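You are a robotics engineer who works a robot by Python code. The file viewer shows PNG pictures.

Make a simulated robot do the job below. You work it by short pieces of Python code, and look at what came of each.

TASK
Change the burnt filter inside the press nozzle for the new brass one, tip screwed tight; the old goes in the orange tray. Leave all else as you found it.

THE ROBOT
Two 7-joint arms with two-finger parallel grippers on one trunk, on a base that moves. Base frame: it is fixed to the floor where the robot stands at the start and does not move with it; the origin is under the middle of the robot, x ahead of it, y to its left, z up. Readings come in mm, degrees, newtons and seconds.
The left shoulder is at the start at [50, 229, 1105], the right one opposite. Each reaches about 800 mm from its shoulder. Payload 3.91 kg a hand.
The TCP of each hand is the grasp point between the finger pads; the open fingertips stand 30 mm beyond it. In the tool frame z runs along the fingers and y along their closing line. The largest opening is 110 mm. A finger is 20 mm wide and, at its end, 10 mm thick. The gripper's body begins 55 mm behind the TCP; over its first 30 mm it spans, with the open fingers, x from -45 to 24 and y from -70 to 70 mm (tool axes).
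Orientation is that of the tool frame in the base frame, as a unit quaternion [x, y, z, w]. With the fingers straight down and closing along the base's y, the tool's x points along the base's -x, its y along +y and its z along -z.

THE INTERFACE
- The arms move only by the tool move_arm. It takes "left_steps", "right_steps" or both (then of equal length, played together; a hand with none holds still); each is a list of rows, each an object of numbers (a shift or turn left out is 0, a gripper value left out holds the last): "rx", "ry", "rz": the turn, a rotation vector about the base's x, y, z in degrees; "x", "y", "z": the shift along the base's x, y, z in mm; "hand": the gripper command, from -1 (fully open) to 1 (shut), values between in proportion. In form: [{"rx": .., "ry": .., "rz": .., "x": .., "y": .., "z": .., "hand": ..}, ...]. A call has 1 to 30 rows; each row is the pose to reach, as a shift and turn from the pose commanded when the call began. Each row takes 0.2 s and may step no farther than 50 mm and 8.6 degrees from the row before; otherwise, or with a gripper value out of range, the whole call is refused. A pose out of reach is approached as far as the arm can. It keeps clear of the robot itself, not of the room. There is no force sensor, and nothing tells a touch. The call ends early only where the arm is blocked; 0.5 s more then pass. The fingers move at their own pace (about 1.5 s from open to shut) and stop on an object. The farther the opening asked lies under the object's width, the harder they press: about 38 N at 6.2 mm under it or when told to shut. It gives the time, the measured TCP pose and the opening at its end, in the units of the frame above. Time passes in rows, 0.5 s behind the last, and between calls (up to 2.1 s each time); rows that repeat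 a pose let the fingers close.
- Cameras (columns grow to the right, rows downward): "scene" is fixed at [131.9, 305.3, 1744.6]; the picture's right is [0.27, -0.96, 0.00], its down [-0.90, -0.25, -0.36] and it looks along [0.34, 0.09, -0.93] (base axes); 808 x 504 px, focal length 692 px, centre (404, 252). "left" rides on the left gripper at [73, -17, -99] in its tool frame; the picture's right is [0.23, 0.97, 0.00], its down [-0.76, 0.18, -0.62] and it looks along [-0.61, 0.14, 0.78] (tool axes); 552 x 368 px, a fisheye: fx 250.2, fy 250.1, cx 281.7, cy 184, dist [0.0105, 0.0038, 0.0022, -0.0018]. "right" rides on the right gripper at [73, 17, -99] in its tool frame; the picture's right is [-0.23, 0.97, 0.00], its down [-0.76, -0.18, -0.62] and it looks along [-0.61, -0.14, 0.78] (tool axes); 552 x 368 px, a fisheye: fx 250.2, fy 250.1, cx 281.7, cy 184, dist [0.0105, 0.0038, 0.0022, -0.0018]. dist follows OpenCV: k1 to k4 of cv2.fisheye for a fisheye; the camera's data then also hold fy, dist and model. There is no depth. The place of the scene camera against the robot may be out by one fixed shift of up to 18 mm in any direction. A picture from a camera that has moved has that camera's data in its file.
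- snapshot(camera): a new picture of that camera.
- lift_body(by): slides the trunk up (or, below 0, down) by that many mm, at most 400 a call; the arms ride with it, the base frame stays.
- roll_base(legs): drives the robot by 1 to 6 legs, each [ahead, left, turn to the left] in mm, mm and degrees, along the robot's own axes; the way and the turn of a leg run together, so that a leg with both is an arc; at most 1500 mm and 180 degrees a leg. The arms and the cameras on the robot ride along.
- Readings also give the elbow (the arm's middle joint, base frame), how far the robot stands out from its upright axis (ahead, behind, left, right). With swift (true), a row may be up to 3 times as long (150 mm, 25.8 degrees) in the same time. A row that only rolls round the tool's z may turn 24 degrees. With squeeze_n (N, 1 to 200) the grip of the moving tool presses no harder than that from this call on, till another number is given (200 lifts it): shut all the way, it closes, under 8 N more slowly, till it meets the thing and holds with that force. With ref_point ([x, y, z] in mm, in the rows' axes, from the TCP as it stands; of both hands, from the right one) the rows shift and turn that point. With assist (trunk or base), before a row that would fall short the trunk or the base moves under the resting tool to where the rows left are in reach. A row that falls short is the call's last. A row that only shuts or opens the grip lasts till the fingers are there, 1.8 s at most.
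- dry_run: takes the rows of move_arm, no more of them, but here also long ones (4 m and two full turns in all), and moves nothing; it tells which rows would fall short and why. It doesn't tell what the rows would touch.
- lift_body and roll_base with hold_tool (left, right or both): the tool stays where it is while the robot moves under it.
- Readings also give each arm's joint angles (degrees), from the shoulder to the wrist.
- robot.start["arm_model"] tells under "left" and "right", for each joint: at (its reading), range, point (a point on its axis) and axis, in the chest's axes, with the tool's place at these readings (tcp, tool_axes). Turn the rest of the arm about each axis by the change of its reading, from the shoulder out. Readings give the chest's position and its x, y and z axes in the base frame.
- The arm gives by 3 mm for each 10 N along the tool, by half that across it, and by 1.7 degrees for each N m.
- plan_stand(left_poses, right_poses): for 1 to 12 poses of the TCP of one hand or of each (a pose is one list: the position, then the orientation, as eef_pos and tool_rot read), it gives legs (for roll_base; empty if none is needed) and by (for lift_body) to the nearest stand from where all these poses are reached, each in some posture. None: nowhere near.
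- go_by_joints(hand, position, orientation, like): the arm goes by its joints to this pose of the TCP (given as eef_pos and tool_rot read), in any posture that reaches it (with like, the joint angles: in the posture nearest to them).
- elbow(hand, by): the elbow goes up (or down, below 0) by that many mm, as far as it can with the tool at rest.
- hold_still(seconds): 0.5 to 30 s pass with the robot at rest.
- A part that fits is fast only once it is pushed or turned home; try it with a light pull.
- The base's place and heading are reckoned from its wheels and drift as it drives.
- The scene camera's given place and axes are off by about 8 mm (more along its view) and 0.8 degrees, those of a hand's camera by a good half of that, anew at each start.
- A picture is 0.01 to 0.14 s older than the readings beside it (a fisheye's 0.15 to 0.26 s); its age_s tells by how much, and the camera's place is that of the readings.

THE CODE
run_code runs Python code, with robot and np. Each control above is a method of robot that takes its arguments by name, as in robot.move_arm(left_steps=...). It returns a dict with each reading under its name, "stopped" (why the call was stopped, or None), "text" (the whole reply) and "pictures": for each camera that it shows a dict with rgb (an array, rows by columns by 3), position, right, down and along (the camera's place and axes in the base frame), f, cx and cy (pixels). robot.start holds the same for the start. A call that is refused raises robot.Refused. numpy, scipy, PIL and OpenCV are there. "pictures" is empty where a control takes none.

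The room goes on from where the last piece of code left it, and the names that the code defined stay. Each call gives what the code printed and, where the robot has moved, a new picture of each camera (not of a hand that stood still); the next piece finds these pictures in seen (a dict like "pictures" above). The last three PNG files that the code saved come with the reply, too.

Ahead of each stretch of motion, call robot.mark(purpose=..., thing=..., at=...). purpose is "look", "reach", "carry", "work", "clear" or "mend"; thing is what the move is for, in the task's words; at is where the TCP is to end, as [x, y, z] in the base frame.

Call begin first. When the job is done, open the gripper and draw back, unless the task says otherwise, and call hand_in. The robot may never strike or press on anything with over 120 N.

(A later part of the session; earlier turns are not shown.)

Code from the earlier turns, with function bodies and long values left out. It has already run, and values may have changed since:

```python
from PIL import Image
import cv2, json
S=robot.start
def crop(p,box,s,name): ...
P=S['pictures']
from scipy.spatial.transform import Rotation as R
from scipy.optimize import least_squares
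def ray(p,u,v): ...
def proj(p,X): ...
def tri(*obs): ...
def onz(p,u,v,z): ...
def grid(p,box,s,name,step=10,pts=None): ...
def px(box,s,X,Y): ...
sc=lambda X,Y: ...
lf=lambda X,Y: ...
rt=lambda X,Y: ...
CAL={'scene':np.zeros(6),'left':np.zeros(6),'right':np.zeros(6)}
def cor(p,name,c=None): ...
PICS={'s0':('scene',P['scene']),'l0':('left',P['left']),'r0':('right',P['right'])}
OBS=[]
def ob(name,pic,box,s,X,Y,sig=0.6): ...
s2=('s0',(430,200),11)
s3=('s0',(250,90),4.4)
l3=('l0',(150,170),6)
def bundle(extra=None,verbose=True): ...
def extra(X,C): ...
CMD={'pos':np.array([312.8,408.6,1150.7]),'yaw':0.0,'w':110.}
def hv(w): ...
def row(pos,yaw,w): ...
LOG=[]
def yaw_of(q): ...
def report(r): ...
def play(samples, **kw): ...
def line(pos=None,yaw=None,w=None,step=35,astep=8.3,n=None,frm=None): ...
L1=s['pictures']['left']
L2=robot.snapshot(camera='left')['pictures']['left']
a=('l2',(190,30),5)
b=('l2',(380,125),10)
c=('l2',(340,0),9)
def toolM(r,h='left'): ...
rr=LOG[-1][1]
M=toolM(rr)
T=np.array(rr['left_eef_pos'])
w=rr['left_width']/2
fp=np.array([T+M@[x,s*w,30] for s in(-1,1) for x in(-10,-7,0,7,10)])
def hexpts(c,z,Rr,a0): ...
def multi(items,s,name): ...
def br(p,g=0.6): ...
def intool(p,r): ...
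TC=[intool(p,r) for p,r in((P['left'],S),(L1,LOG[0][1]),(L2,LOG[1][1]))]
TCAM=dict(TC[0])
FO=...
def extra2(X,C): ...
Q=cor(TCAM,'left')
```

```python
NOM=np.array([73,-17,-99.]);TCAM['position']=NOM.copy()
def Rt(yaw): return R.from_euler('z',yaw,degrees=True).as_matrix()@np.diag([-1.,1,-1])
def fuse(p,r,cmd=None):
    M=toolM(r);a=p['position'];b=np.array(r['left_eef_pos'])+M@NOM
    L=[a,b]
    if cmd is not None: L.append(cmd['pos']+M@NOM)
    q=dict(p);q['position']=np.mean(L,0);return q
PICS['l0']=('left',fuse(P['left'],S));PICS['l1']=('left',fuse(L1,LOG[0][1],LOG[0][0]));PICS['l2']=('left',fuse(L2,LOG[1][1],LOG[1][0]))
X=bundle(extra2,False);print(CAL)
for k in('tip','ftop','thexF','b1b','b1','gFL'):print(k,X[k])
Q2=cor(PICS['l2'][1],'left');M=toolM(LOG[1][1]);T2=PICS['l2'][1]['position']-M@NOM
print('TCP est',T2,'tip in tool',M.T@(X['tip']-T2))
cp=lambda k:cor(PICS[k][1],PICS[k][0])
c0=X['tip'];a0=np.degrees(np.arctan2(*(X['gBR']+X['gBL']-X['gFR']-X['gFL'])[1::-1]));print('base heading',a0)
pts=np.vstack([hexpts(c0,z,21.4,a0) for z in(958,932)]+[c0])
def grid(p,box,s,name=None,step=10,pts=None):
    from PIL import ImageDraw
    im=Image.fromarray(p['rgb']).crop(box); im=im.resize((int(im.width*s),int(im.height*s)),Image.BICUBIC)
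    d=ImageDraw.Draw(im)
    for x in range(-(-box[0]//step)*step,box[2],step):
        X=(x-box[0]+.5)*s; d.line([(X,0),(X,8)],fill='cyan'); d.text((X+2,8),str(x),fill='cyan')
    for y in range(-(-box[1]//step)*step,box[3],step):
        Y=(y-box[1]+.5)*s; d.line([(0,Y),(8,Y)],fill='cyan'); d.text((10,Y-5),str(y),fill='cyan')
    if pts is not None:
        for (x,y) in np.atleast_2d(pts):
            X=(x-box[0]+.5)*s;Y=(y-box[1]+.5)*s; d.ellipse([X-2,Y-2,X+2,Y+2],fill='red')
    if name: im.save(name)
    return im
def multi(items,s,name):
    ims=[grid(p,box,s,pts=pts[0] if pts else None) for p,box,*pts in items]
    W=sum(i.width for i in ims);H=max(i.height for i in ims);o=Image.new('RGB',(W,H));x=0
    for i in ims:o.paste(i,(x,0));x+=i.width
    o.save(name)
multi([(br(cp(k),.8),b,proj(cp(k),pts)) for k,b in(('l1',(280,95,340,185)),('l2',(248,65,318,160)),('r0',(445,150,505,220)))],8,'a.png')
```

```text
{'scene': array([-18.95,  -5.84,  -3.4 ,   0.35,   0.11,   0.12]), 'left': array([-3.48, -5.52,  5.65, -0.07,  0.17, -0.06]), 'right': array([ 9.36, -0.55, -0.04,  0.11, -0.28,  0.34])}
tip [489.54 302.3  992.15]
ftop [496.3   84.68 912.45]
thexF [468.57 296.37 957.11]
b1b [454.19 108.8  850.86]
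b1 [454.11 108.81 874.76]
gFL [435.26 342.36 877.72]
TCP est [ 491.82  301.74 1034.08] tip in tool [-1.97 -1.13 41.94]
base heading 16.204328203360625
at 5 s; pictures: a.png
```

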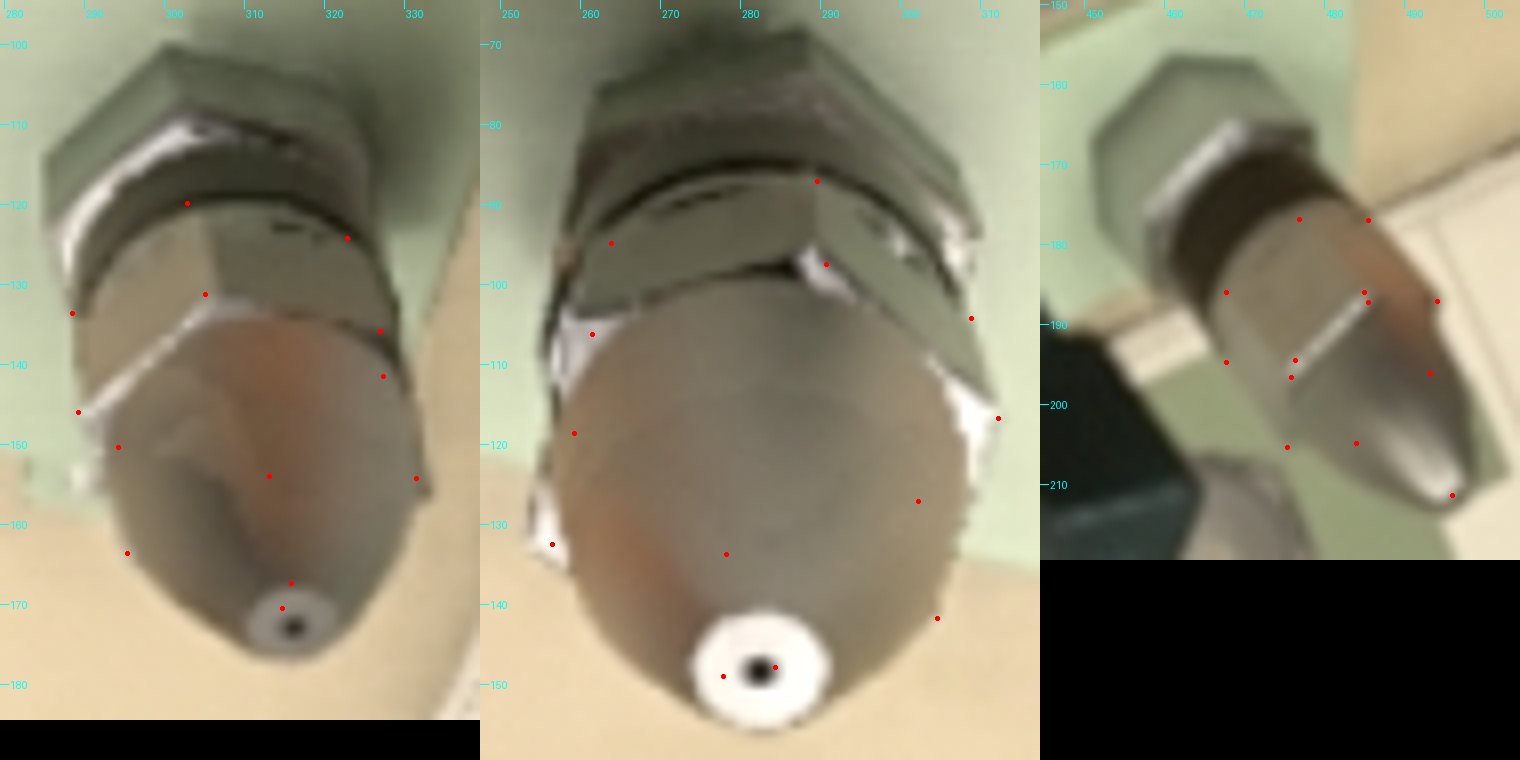

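```python
AX=np.array([489.7,302.6])
robot.mark(purpose='reach',thing='nozzle tip',at=[489.7,302.6,968])
r=play(line([*AX,968],-164.0,52,step=24))
def snap(cam='left'): return robot.snapshot(camera=cam)['pictures'][cam]
L3=snap();R3=snap('right')
Q=cor(TCAM,'left')
pts=np.vstack([hexpts([0,0],z,22,0) for z in(11,33)]+[[0,0,-24]])
multi([(br(L3,.8),(200,100,380,270),proj(Q,pts))],6,'a.png')
grid(R3,(430,130,552,260),7,'b.png')
```

```text
t 6.0 stopped None | pos [488.5, 301.0, 965.5] cmd [489.7 302.6 968. ] | yaw -164.3 cmd -164.0 tilt [-0.14  0.21] | w 52.5 | J [-53.8, 132.6, 47.0, 93.3, 113.5, -75.4, -130.5]
at 6 s; pictures: scene, left, a.png, b.png
```

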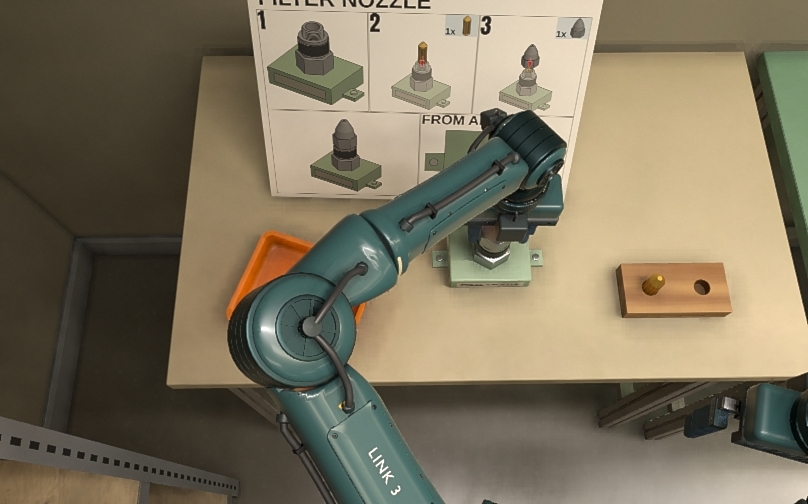

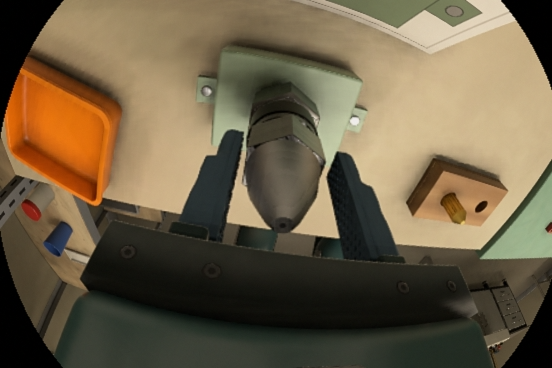

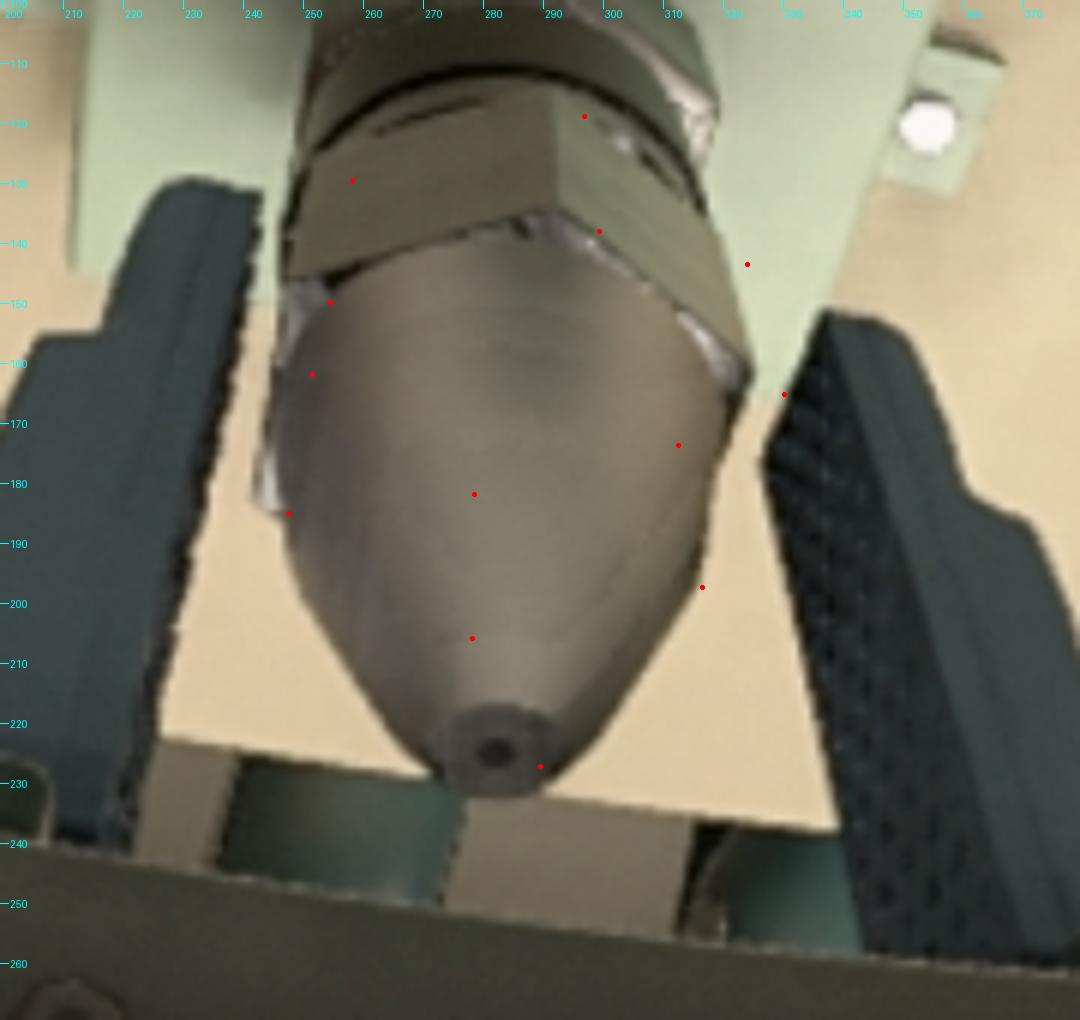

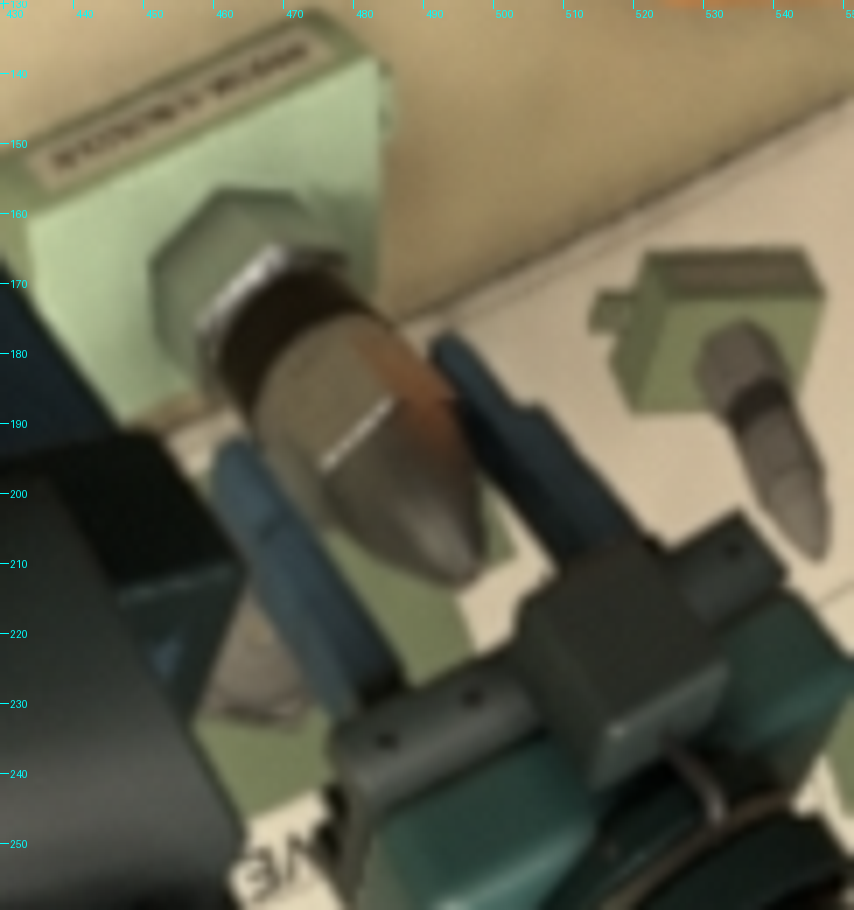

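```python
rr=LOG[-1][1];print(intool(L3,rr)['position'],rr['chest position'])
AM=S['arm_model']['left']
def fk(J):
    Rr=np.eye(3);t=np.zeros(3)
    for a,p,q,q0 in zip(AM['axis'],AM['point'],J,AM['at']):
        Ri=R.from_rotvec(np.array(a)*np.radians(q-q0)).as_matrix();p=np.array(p)
        t=t+Rr@(p-Ri@p);Rr=Rr@Ri
    return Rr@np.array(AM['tcp'])+t
for c,r in LOG: print('cmd',c['pos'],'read',r['left_eef_pos'],'fk',fk(r['left_joint angles'])+r['chest position'])
for L,(c,r) in zip((L1,L2,L3),LOG): print('cam->tcp',L['position']-toolM(r)@NOM)
a=lambda X,Y:np.array(px((200,100),6,X,Y))
def fit_tip(top,verts,x0=(0,0,-24,0)):
    Q=cor(TCAM,'left')
    def f(x):
        H=hexpts(x[:2],x[2]+x[5],x[4],x[3])
        return np.concatenate([proj(Q,x[:3])-top]+[proj(Q,H[i])-v for i,v in verts]+[[(x[4]-22)/.3,(x[5]-35)/.5]])
    s=least_squares(f,list(x0)+[22,35]);return s.x,s.fun
print(fit_tip(a(496,751),[(0,a(553,208)),(1,a(754,372)),(5,a(287,280)),(4,a(254,503))]))
grid(L3,(180,30,380,160),7,'a.png');grid(L3,(400,145,520,235),9,'b.png')
```

```text
[ 73.44 -17.08 -99.33] [-1.0, -0.9, 1105.3]
cmd [ 445.  330. 1075.] read [444.3, 332.8, 1074.7] fk [ 442.87  331.12 1073.67]
cmd [ 492.  301. 1035.] read [492.3, 301.8, 1033.9] fk [ 491.25  300.16 1034.51]
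cmd [489.7 302.6 968. ] read [488.5, 301.0, 965.5] fk [487.71 299.83 965.82]
cam->tcp [ 442.91  333.49 1073.  ]
cam->tcp [ 491.17  302.43 1033.34]
cam->tcp [488.9  301.2  965.83]
(array([  1.77,  -3.51, -24.89,  -1.1 ,  22.01,  34.99]), array([-0.01,  0.03,  0.61, -0.29, -0.28, -0.22, -0.18,  0.79, -0.18, -0.34,  0.02, -0.02]))
at 6 s; pictures: a.png, b.png
```

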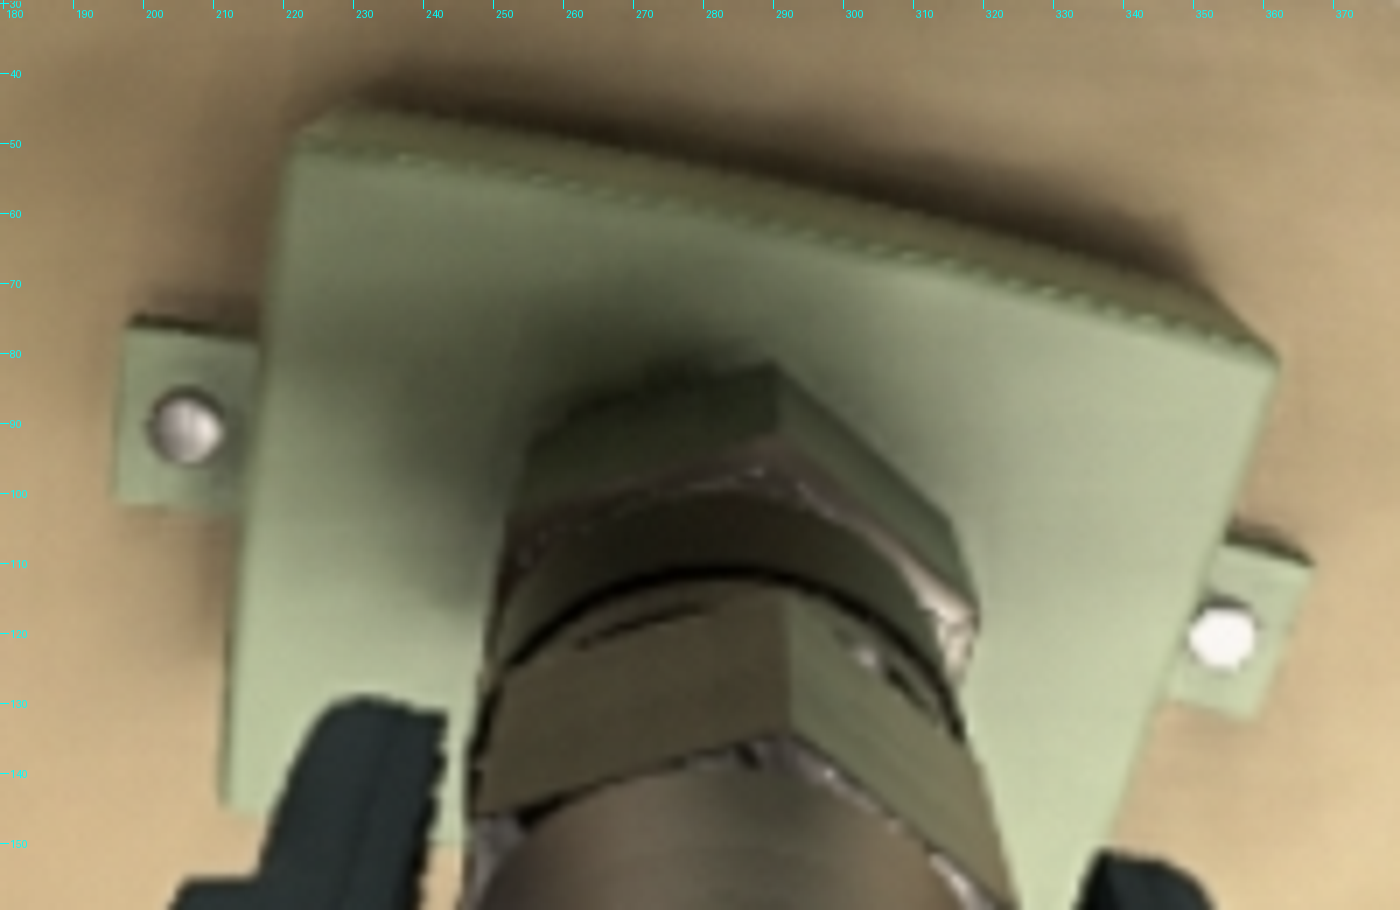

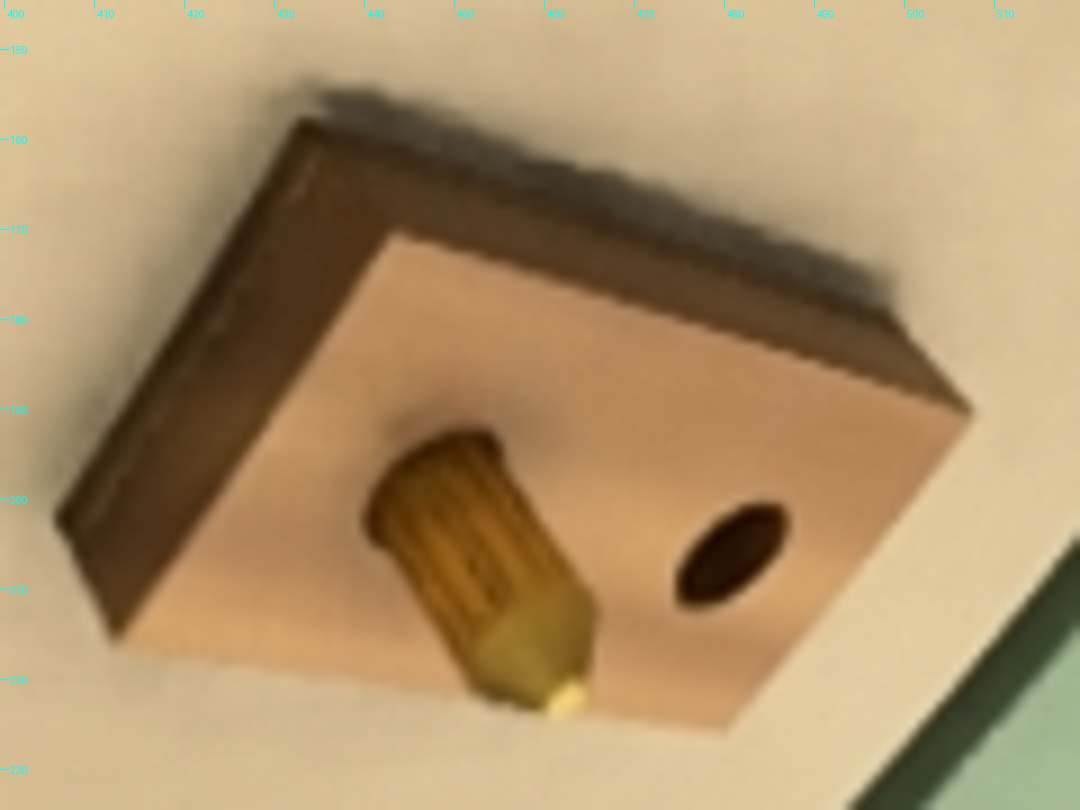

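```python
CH=np.array([0.0,0.3,1105.2])
def tcp_est(r,p=None):
    L=[np.array(r['left_eef_pos']),fk(r['left_joint angles'])+CH]
    if p is not None: L.append(p['position']-toolM(r)@NOM)
    return np.mean(L,0)
def fuse(p,r):
    q=dict(p);q['position']=tcp_est(r,p)+toolM(r)@NOM;return q
PICS['l0']=('left',fuse(P['left'],S))
for k,L,(c,r) in zip(('l1','l2','l3'),(L1,L2,L3),LOG): PICS[k]=('left',fuse(L,r));print(tcp_est(r,L))
a=('l3',(180,30),7);b=('l3',(400,145),9);c=('l3',(200,100),6)
for n,(k,Xp,Yp) in {'tip':(c,496,751),'boltL':(a,186,428),'boltR':(a,1222,635),'gFL':(a,220,808),'gBL':(a,289,152),'gBR':(a,1283,367),
  'b1':(b,116,643),'b2':(b,391,231),'b3':(b,975,412),'b4':(b,727,733),'b1b':(b,54,518),'b2b':(b,300,117),'ftop':(b,565,700),'hole':(b,732,555)}.items(): ob(n,*k,Xp,Yp)
X=bundle(extra2,False);print(CAL)
for k in('tip','ftop','thexF','b1b','b1','gFL'):print(k,X[k])
a=lambda X,Y:np.array(px((200,100),6,X,Y))
ft,res=fit_tip(a(496,751),[(0,a(553,208)),(1,a(754,372)),(5,a(287,280)),(4,a(254,503))]);print(ft)
rr=LOG[-1][1];print(tcp_est(rr,L3)+toolM(rr)@ft[:3], toolM(rr)@ft[:3])
Q=cor(TCAM,'left');print(np.array([proj(Q,[sx*10,s*w/2,30])-(u,v) for w,s,sx,u,v in FO]))
```

```text
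[ 443.66  332.84 1073.76]
[ 491.84  301.9  1033.89]
[488.7  301.08 965.69]
{'scene': array([-20.01,  -6.55,  -6.33,   0.22,   0.08,  -0.08]), 'left': array([-3.33, -4.93,  5.54,  0.18,  0.12,  0.07]), 'right': array([ 7.21, -0.67, -0.41,  0.23, -0.2 ,  0.17])}
tip [489.03 303.27 990.87]
ftop [497.39  83.96 909.2 ]
thexF [468.49 297.07 955.05]
b1b [455.   107.99 846.68]
b1 [454.91 107.97 870.89]
gFL [434.54 343.28 875.14]
[  1.86  -3.49 -25.19  -0.92  21.99  35.02]
[489.62 304.85 990.88] [ 0.91  3.77 25.2 ]
[[ 0.31 -0.09]
 [ 0.44 -0.14]
 [ 1.32  0.35]
 [ 0.72  0.7 ]
 [-0.03 -0.28]
 [-0.06 -0.37]
 [-0.69 -0.71]
 [-0.63  1.29]
 [-0.91  0.76]
 [-1.42  0.61]]
at 6 s; pictures: none, as the robot has not moved
```

```python
robot.mark(purpose='reach',thing='nozzle tip',at=[489.5,304.5,966])
p=CMD['pos']+[0.8,3.3,0.3]
r=play([(p,-163.6,46),(p,-163.6,0)])
L4=snap();print(tcp_est(r,L4))
Q=cor(TCAM,'left')
pts=np.vstack([hexpts([0,0],z,22,0) for z in(10,33)]+[[0,0,-25]])
multi([(br(L4,.8),(200,100,380,270),proj(Q,pts))],6,'a.png')
```

```text
t 7.0 stopped None | pos [491.1, 304.1, 967.4] cmd [490.5 305.9 968.3] | yaw -163.6 cmd -163.6 tilt [-0.23 -0.03] | w 39.6 | J [-53.6, 132.4, 46.9, 92.8, 113.6, -75.7, -130.6]
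[490.11 304.53 967.45]
at 7 s; pictures: scene, left, a.png
```

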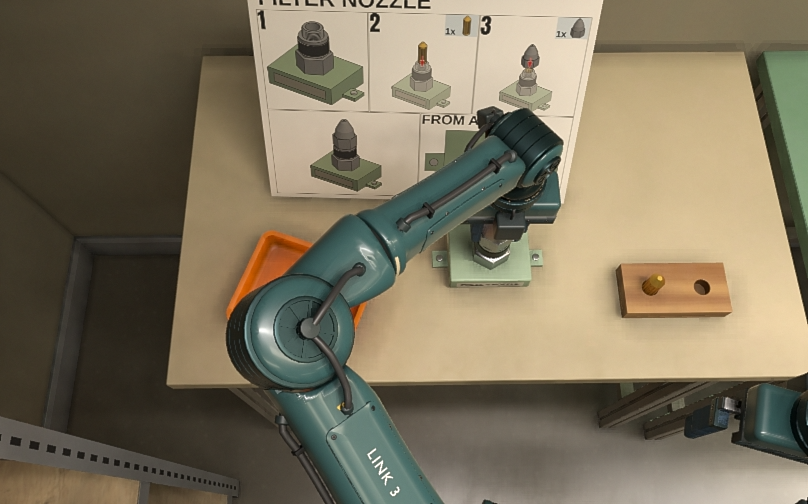

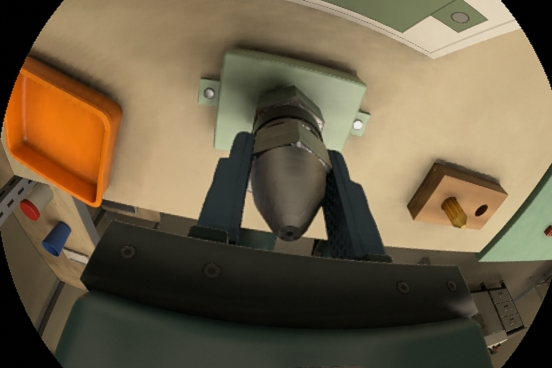

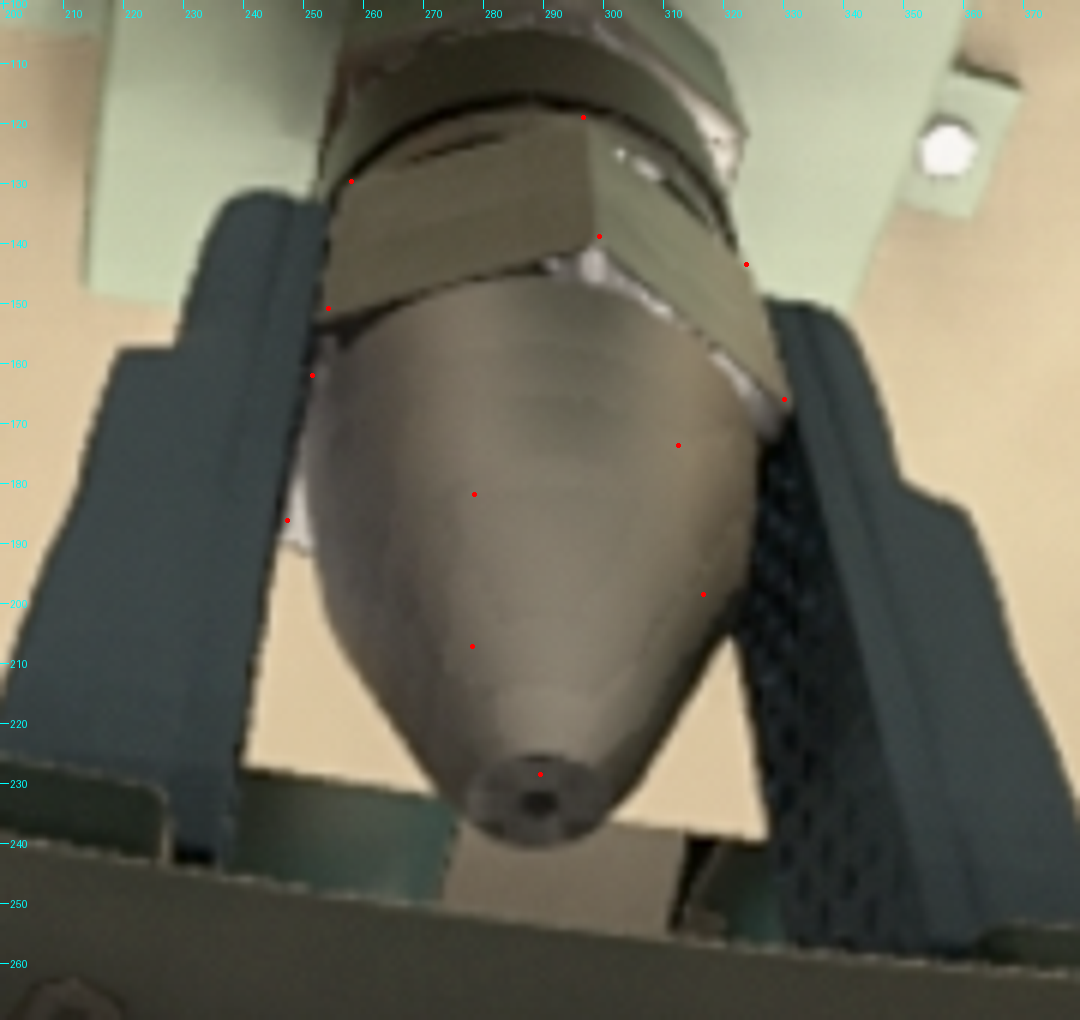

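```python
def fit_tip(top,verts,R0=22,H0=35,x0=(0,0,-24,0)):
    Q=cor(TCAM,'left')
    def f(x):
        H=hexpts(x[:2],x[2]+x[5],x[4],x[3])
        return np.concatenate([proj(Q,x[:3])-top]+[proj(Q,H[i])-v for i,v in verts]+[[(x[4]-R0)/.05,(x[5]-H0)/2]])
    s=least_squares(f,list(x0)+[R0,H0]);return s.x,s.fun
for R0 in(22,22.6,23.1):
    print(fit_tip(a(496,751),[(0,a(553,208)),(1,a(754,372)),(5,a(287,280)),(4,a(254,503))],R0)[0],
    fit_tip(a(538,802),[(0,a(597,243)),(1,a(793,408)),(5,a(322,323)),(4,a(280,543))],R0)[0])
R4=snap('right')
multi([(br(R3,.8),(445,150,525,230)),(br(R4,.8),(445,150,525,230))],9,'a.png')
grid(br(L4,.8),(180,30,380,160),7,'b.png')
```

```text
[  1.82  -3.48 -25.15  -0.92  22.    35.06] [  1.35  -0.44 -28.61  -0.98  22.    34.63]
[ -0.02  -3.04 -23.37  -0.92  22.6   35.86] [ -0.51   0.08 -26.91  -0.98  22.6   35.43]
[ -1.55  -2.67 -21.88  -0.92  23.1   36.52] [ -2.05   0.51 -25.5   -0.98  23.1   36.09]
at 7 s; pictures: a.png, b.png
```

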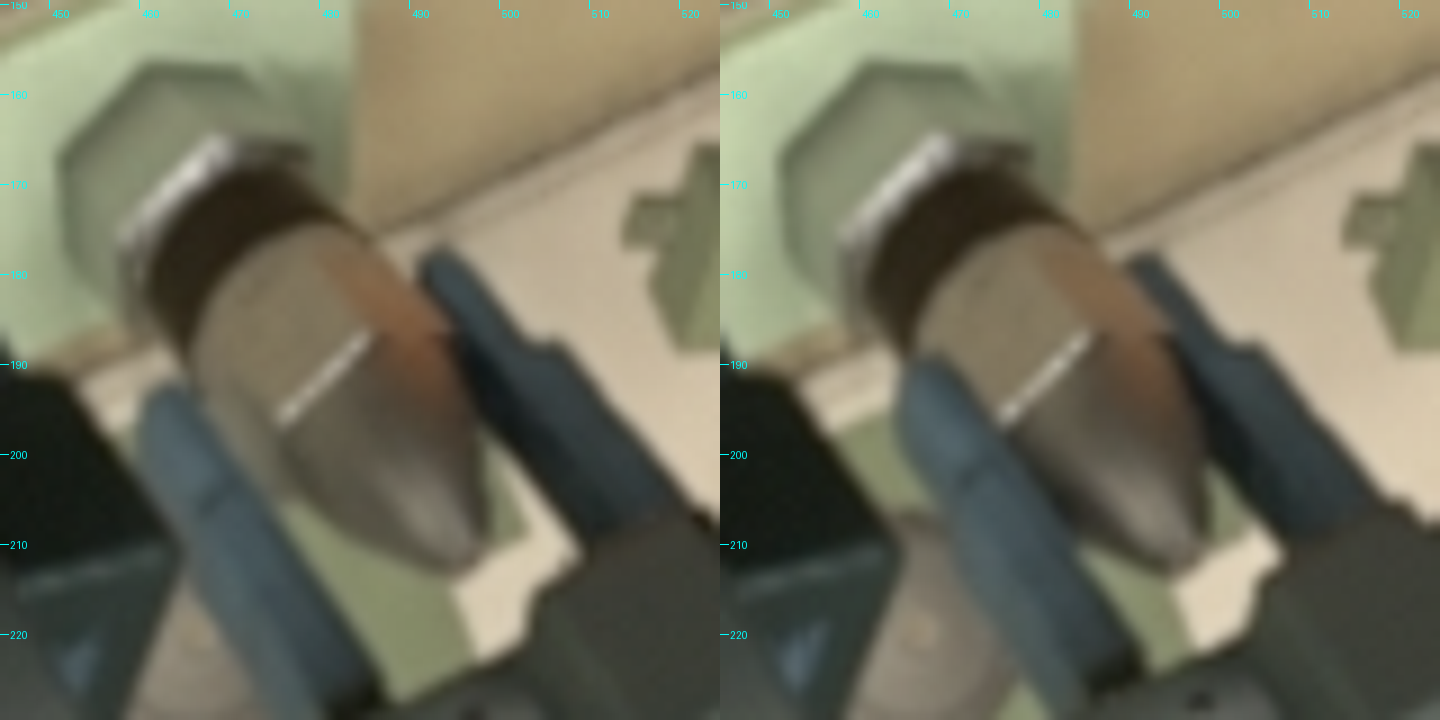

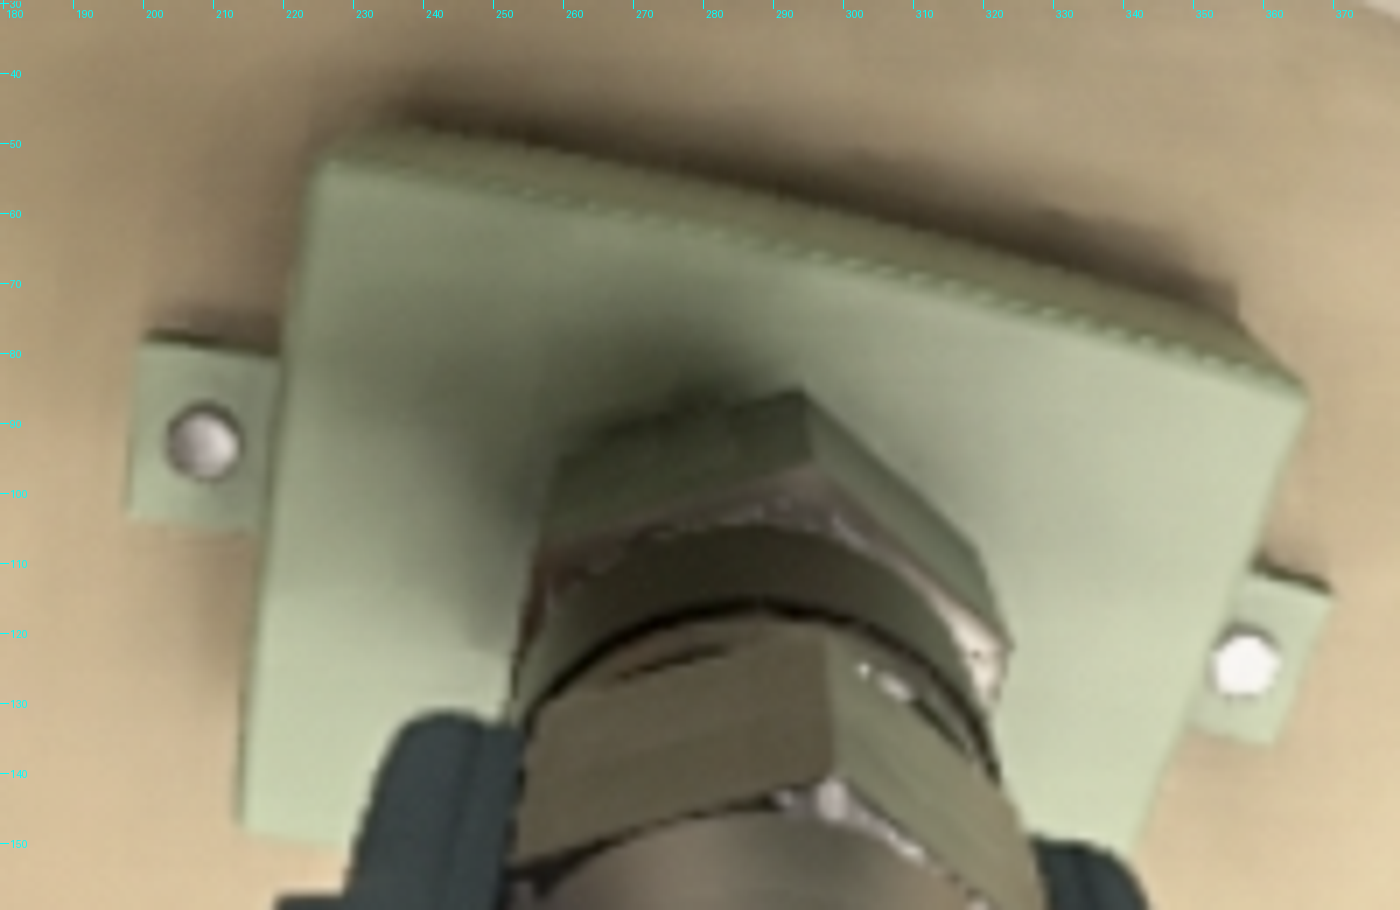

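```python
def gray(p): return cv2.cvtColor(p['rgb'],cv2.COLOR_RGB2GRAY)
def track(pa,pb,uv,guess=None,win=13):
    uv=np.float32(uv).reshape(-1,1,2);g=uv.copy() if guess is None else np.float32(guess).reshape(-1,1,2)
    o,st,err=cv2.calcOpticalFlowPyrLK(gray(pa),gray(pb),uv,g,winSize=(win,win),maxLevel=1,flags=cv2.OPTFLOW_USE_INITIAL_FLOW,criteria=(3,50,0.003))
    return o.reshape(-1,2)
def pnp(p,W,uv,name='left',sig=(5,.5)):
    q0=cor(p,name)
    def mk(x):
        q=dict(q0);Rr=R.from_rotvec(np.radians(x[3:])).as_matrix()
        T=q0['position']-np.stack([q0['right'],q0['down'],q0['along']],1)@np.array([np.dot(cor(TCAM,'left')[k],cor(TCAM,'left')['position']) for k in('right','down','along')])
        q['position']=T+x[:3]+Rr@(q0['position']-T)
        for k in('right','down','along'):q[k]=Rr@q0[k]
        return q,T+x[:3]
    s=least_squares(lambda x:np.concatenate([((proj(mk(x)[0],W)-uv)/.4).ravel(),x[:3]/sig[0],x[3:]/sig[1]]),np.zeros(6),loss='soft_l1')
    return mk(s.x)[0],mk(s.x)[1],s.x,np.abs(s.fun[:-6]*.4).mean()
nm=['boltL','boltR','gFL','gBL','gBR','b1','b2','b3','b4','b1b','b2b','ftop','hole','cBR','cg3','cbolt']
W=np.array([X[n] for n in nm]);Q3=cor(PICS['l3'][1],'left')
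u3=np.array([next(([o[2],o[3]] for o in OBS if o[0]==n and o[1]=='l3'),proj(Q3,X[n])) for n in nm])
u4=track(L3,L4,u3,u3+[2,3])
print((u4-u3).T)
for L,u in((L3,u3),(L4,u4)): print(pnp(L,W,u)[1:])
```

```text
[[  2.51   3.31  23.39   3.73   4.35   0.8    1.33   0.    -0.39   0.84   1.41   0.68   0.05   4.     5.08   5.78]
 [  2.15   3.91 -19.61   2.18   4.52   3.75   4.37   4.     3.74   3.69   3.96   4.14   3.77   4.92   4.75   6.25]]
(array([490.08, 301.11, 966.24]), array([ 1.4 ,  0.16,  0.17, -0.33,  0.61, -0.27]), np.float64(0.3378098412040964))
(array([490.4 , 304.5 , 963.88]), array([ 0.96, -0.53, -3.25, -0.17,  0.73, -0.24]), np.float64(1.7031161968735775))
at 7 s; pictures: none, as the robot has not moved
```

```python
robot.mark(purpose='work',thing='nozzle tip (unscrew)',at=[490,304.5,968])
p0=CMD['pos'].copy();y0=CMD['yaw'];G0=dict(CMD)
ang=[3,7,12,18,26,34,42,50,58,66,74,82,90]
r=play([(p0+[0,0,1.0*t/90],y0+t,0) for t in ang])
L5=snap();R5=snap('right');print(tcp_est(r,L5))
multi([(br(L4,.8),(230,80,350,250)),(br(L5,.8),(230,80,350,250))],6,'a.png')
multi([(br(R4,.8),(445,150,525,230)),(br(R5,.8),(445,150,525,230))],9,'b.png')
```

```text
t 10.0 stopped None | pos [487.8, 305.0, 966.4] cmd [490.5 305.9 969.3] | yaw -73.6 cmd -73.6 tilt [-0.05 -0.25] | w 39.6 | J [-47.1, 137.2, 35.7, 93.0, 121.2, -69.4, -44.2]
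[488.24 305.13 967.36]
at 10 s; pictures: scene, left, a.png, b.png
```

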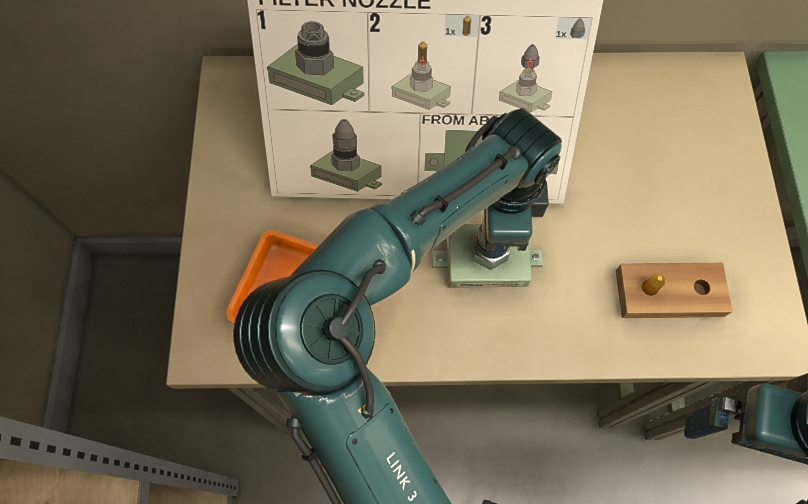

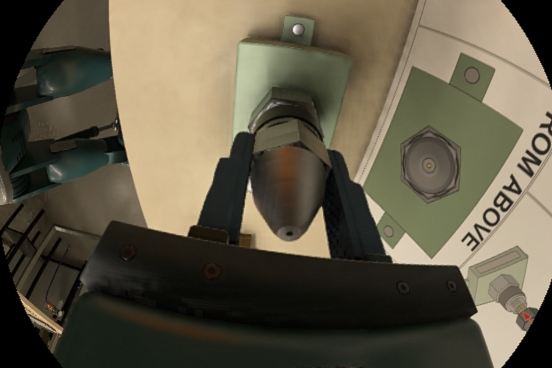

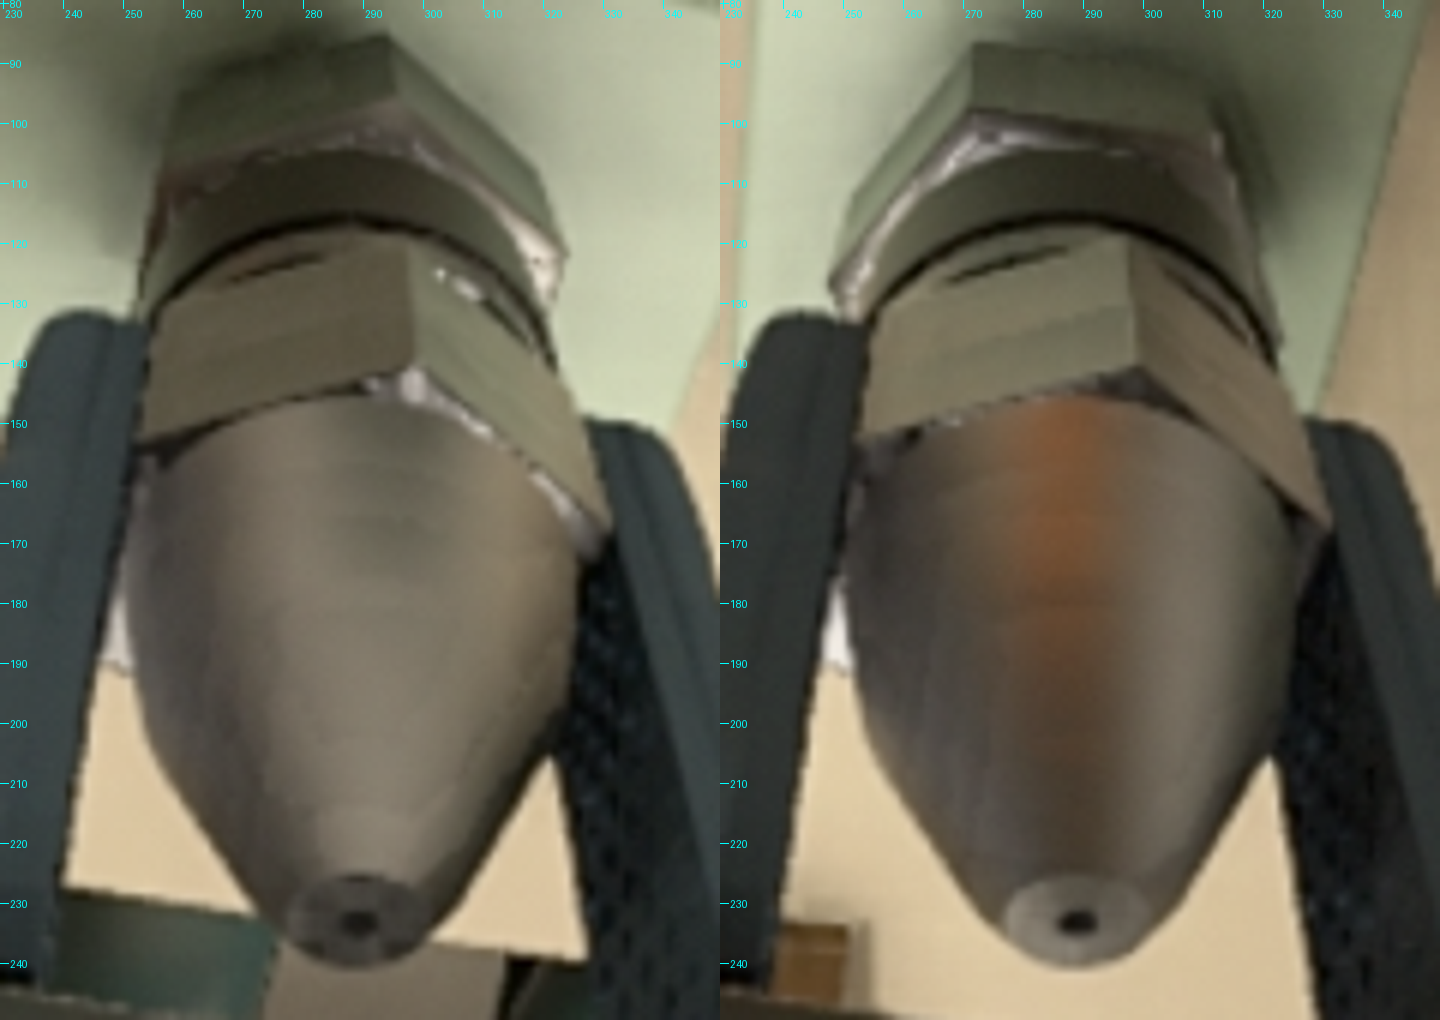

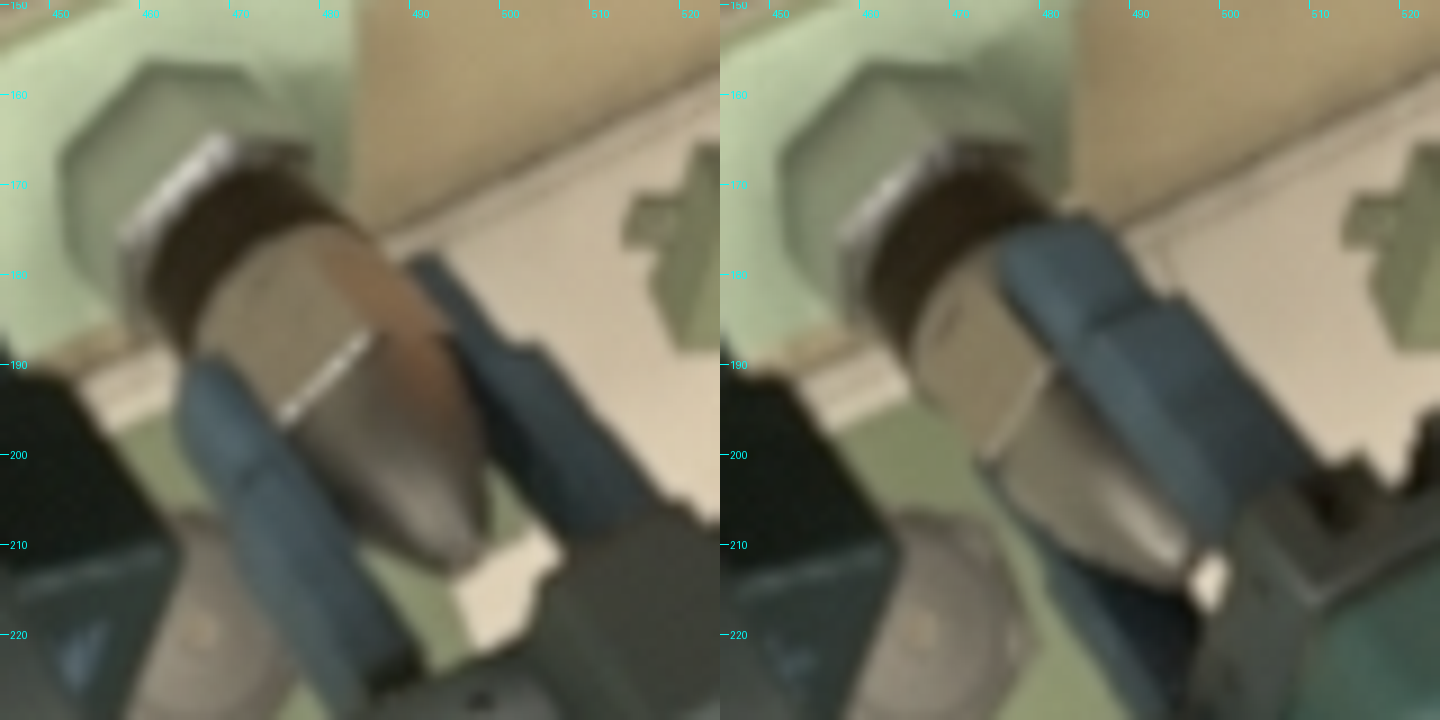

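```python
print([l for l in LOG[-1][1]['text'].split('\n') if 'allow' in l])
sm=line(p0+[0,0,3.0],y0+300,0,astep=8.4)
print(robot.dry_run(left_steps=[row(*s) for s in sm])['text'])
r=play(sm)
print([l for l in r['text'].split('\n') if 'allow' in l])
L6=snap();R6=snap('right');print(tcp_est(r,L6))
multi([(br(L4,.8),(230,80,350,250)),(br(L6,.8),(230,80,350,250))],6,'a.png')
multi([(br(R4,.8),(445,150,525,230)),(br(R6,.8),(445,150,525,230))],9,'b.png')
```

```text
["left joints allow a turn about the tool's z of: [130.0, -220.0]"]
every row is in reach
t 15.4 stopped None | pos [489.6, 303.6, 969.0] cmd [490.5 305.9 971.3] | yaw 136.2 cmd 136.4 tilt [0.04 0.11] | w 39.6 | J [-43.8, 141.1, 29.4, 93.0, 126.3, -65.8, 163.2]
["left joints allow a turn about the tool's z of: [340.0, -10.0]"]
[489.55 303.91 968.96]
at 15 s; pictures: scene, left, a.png, b.png
```

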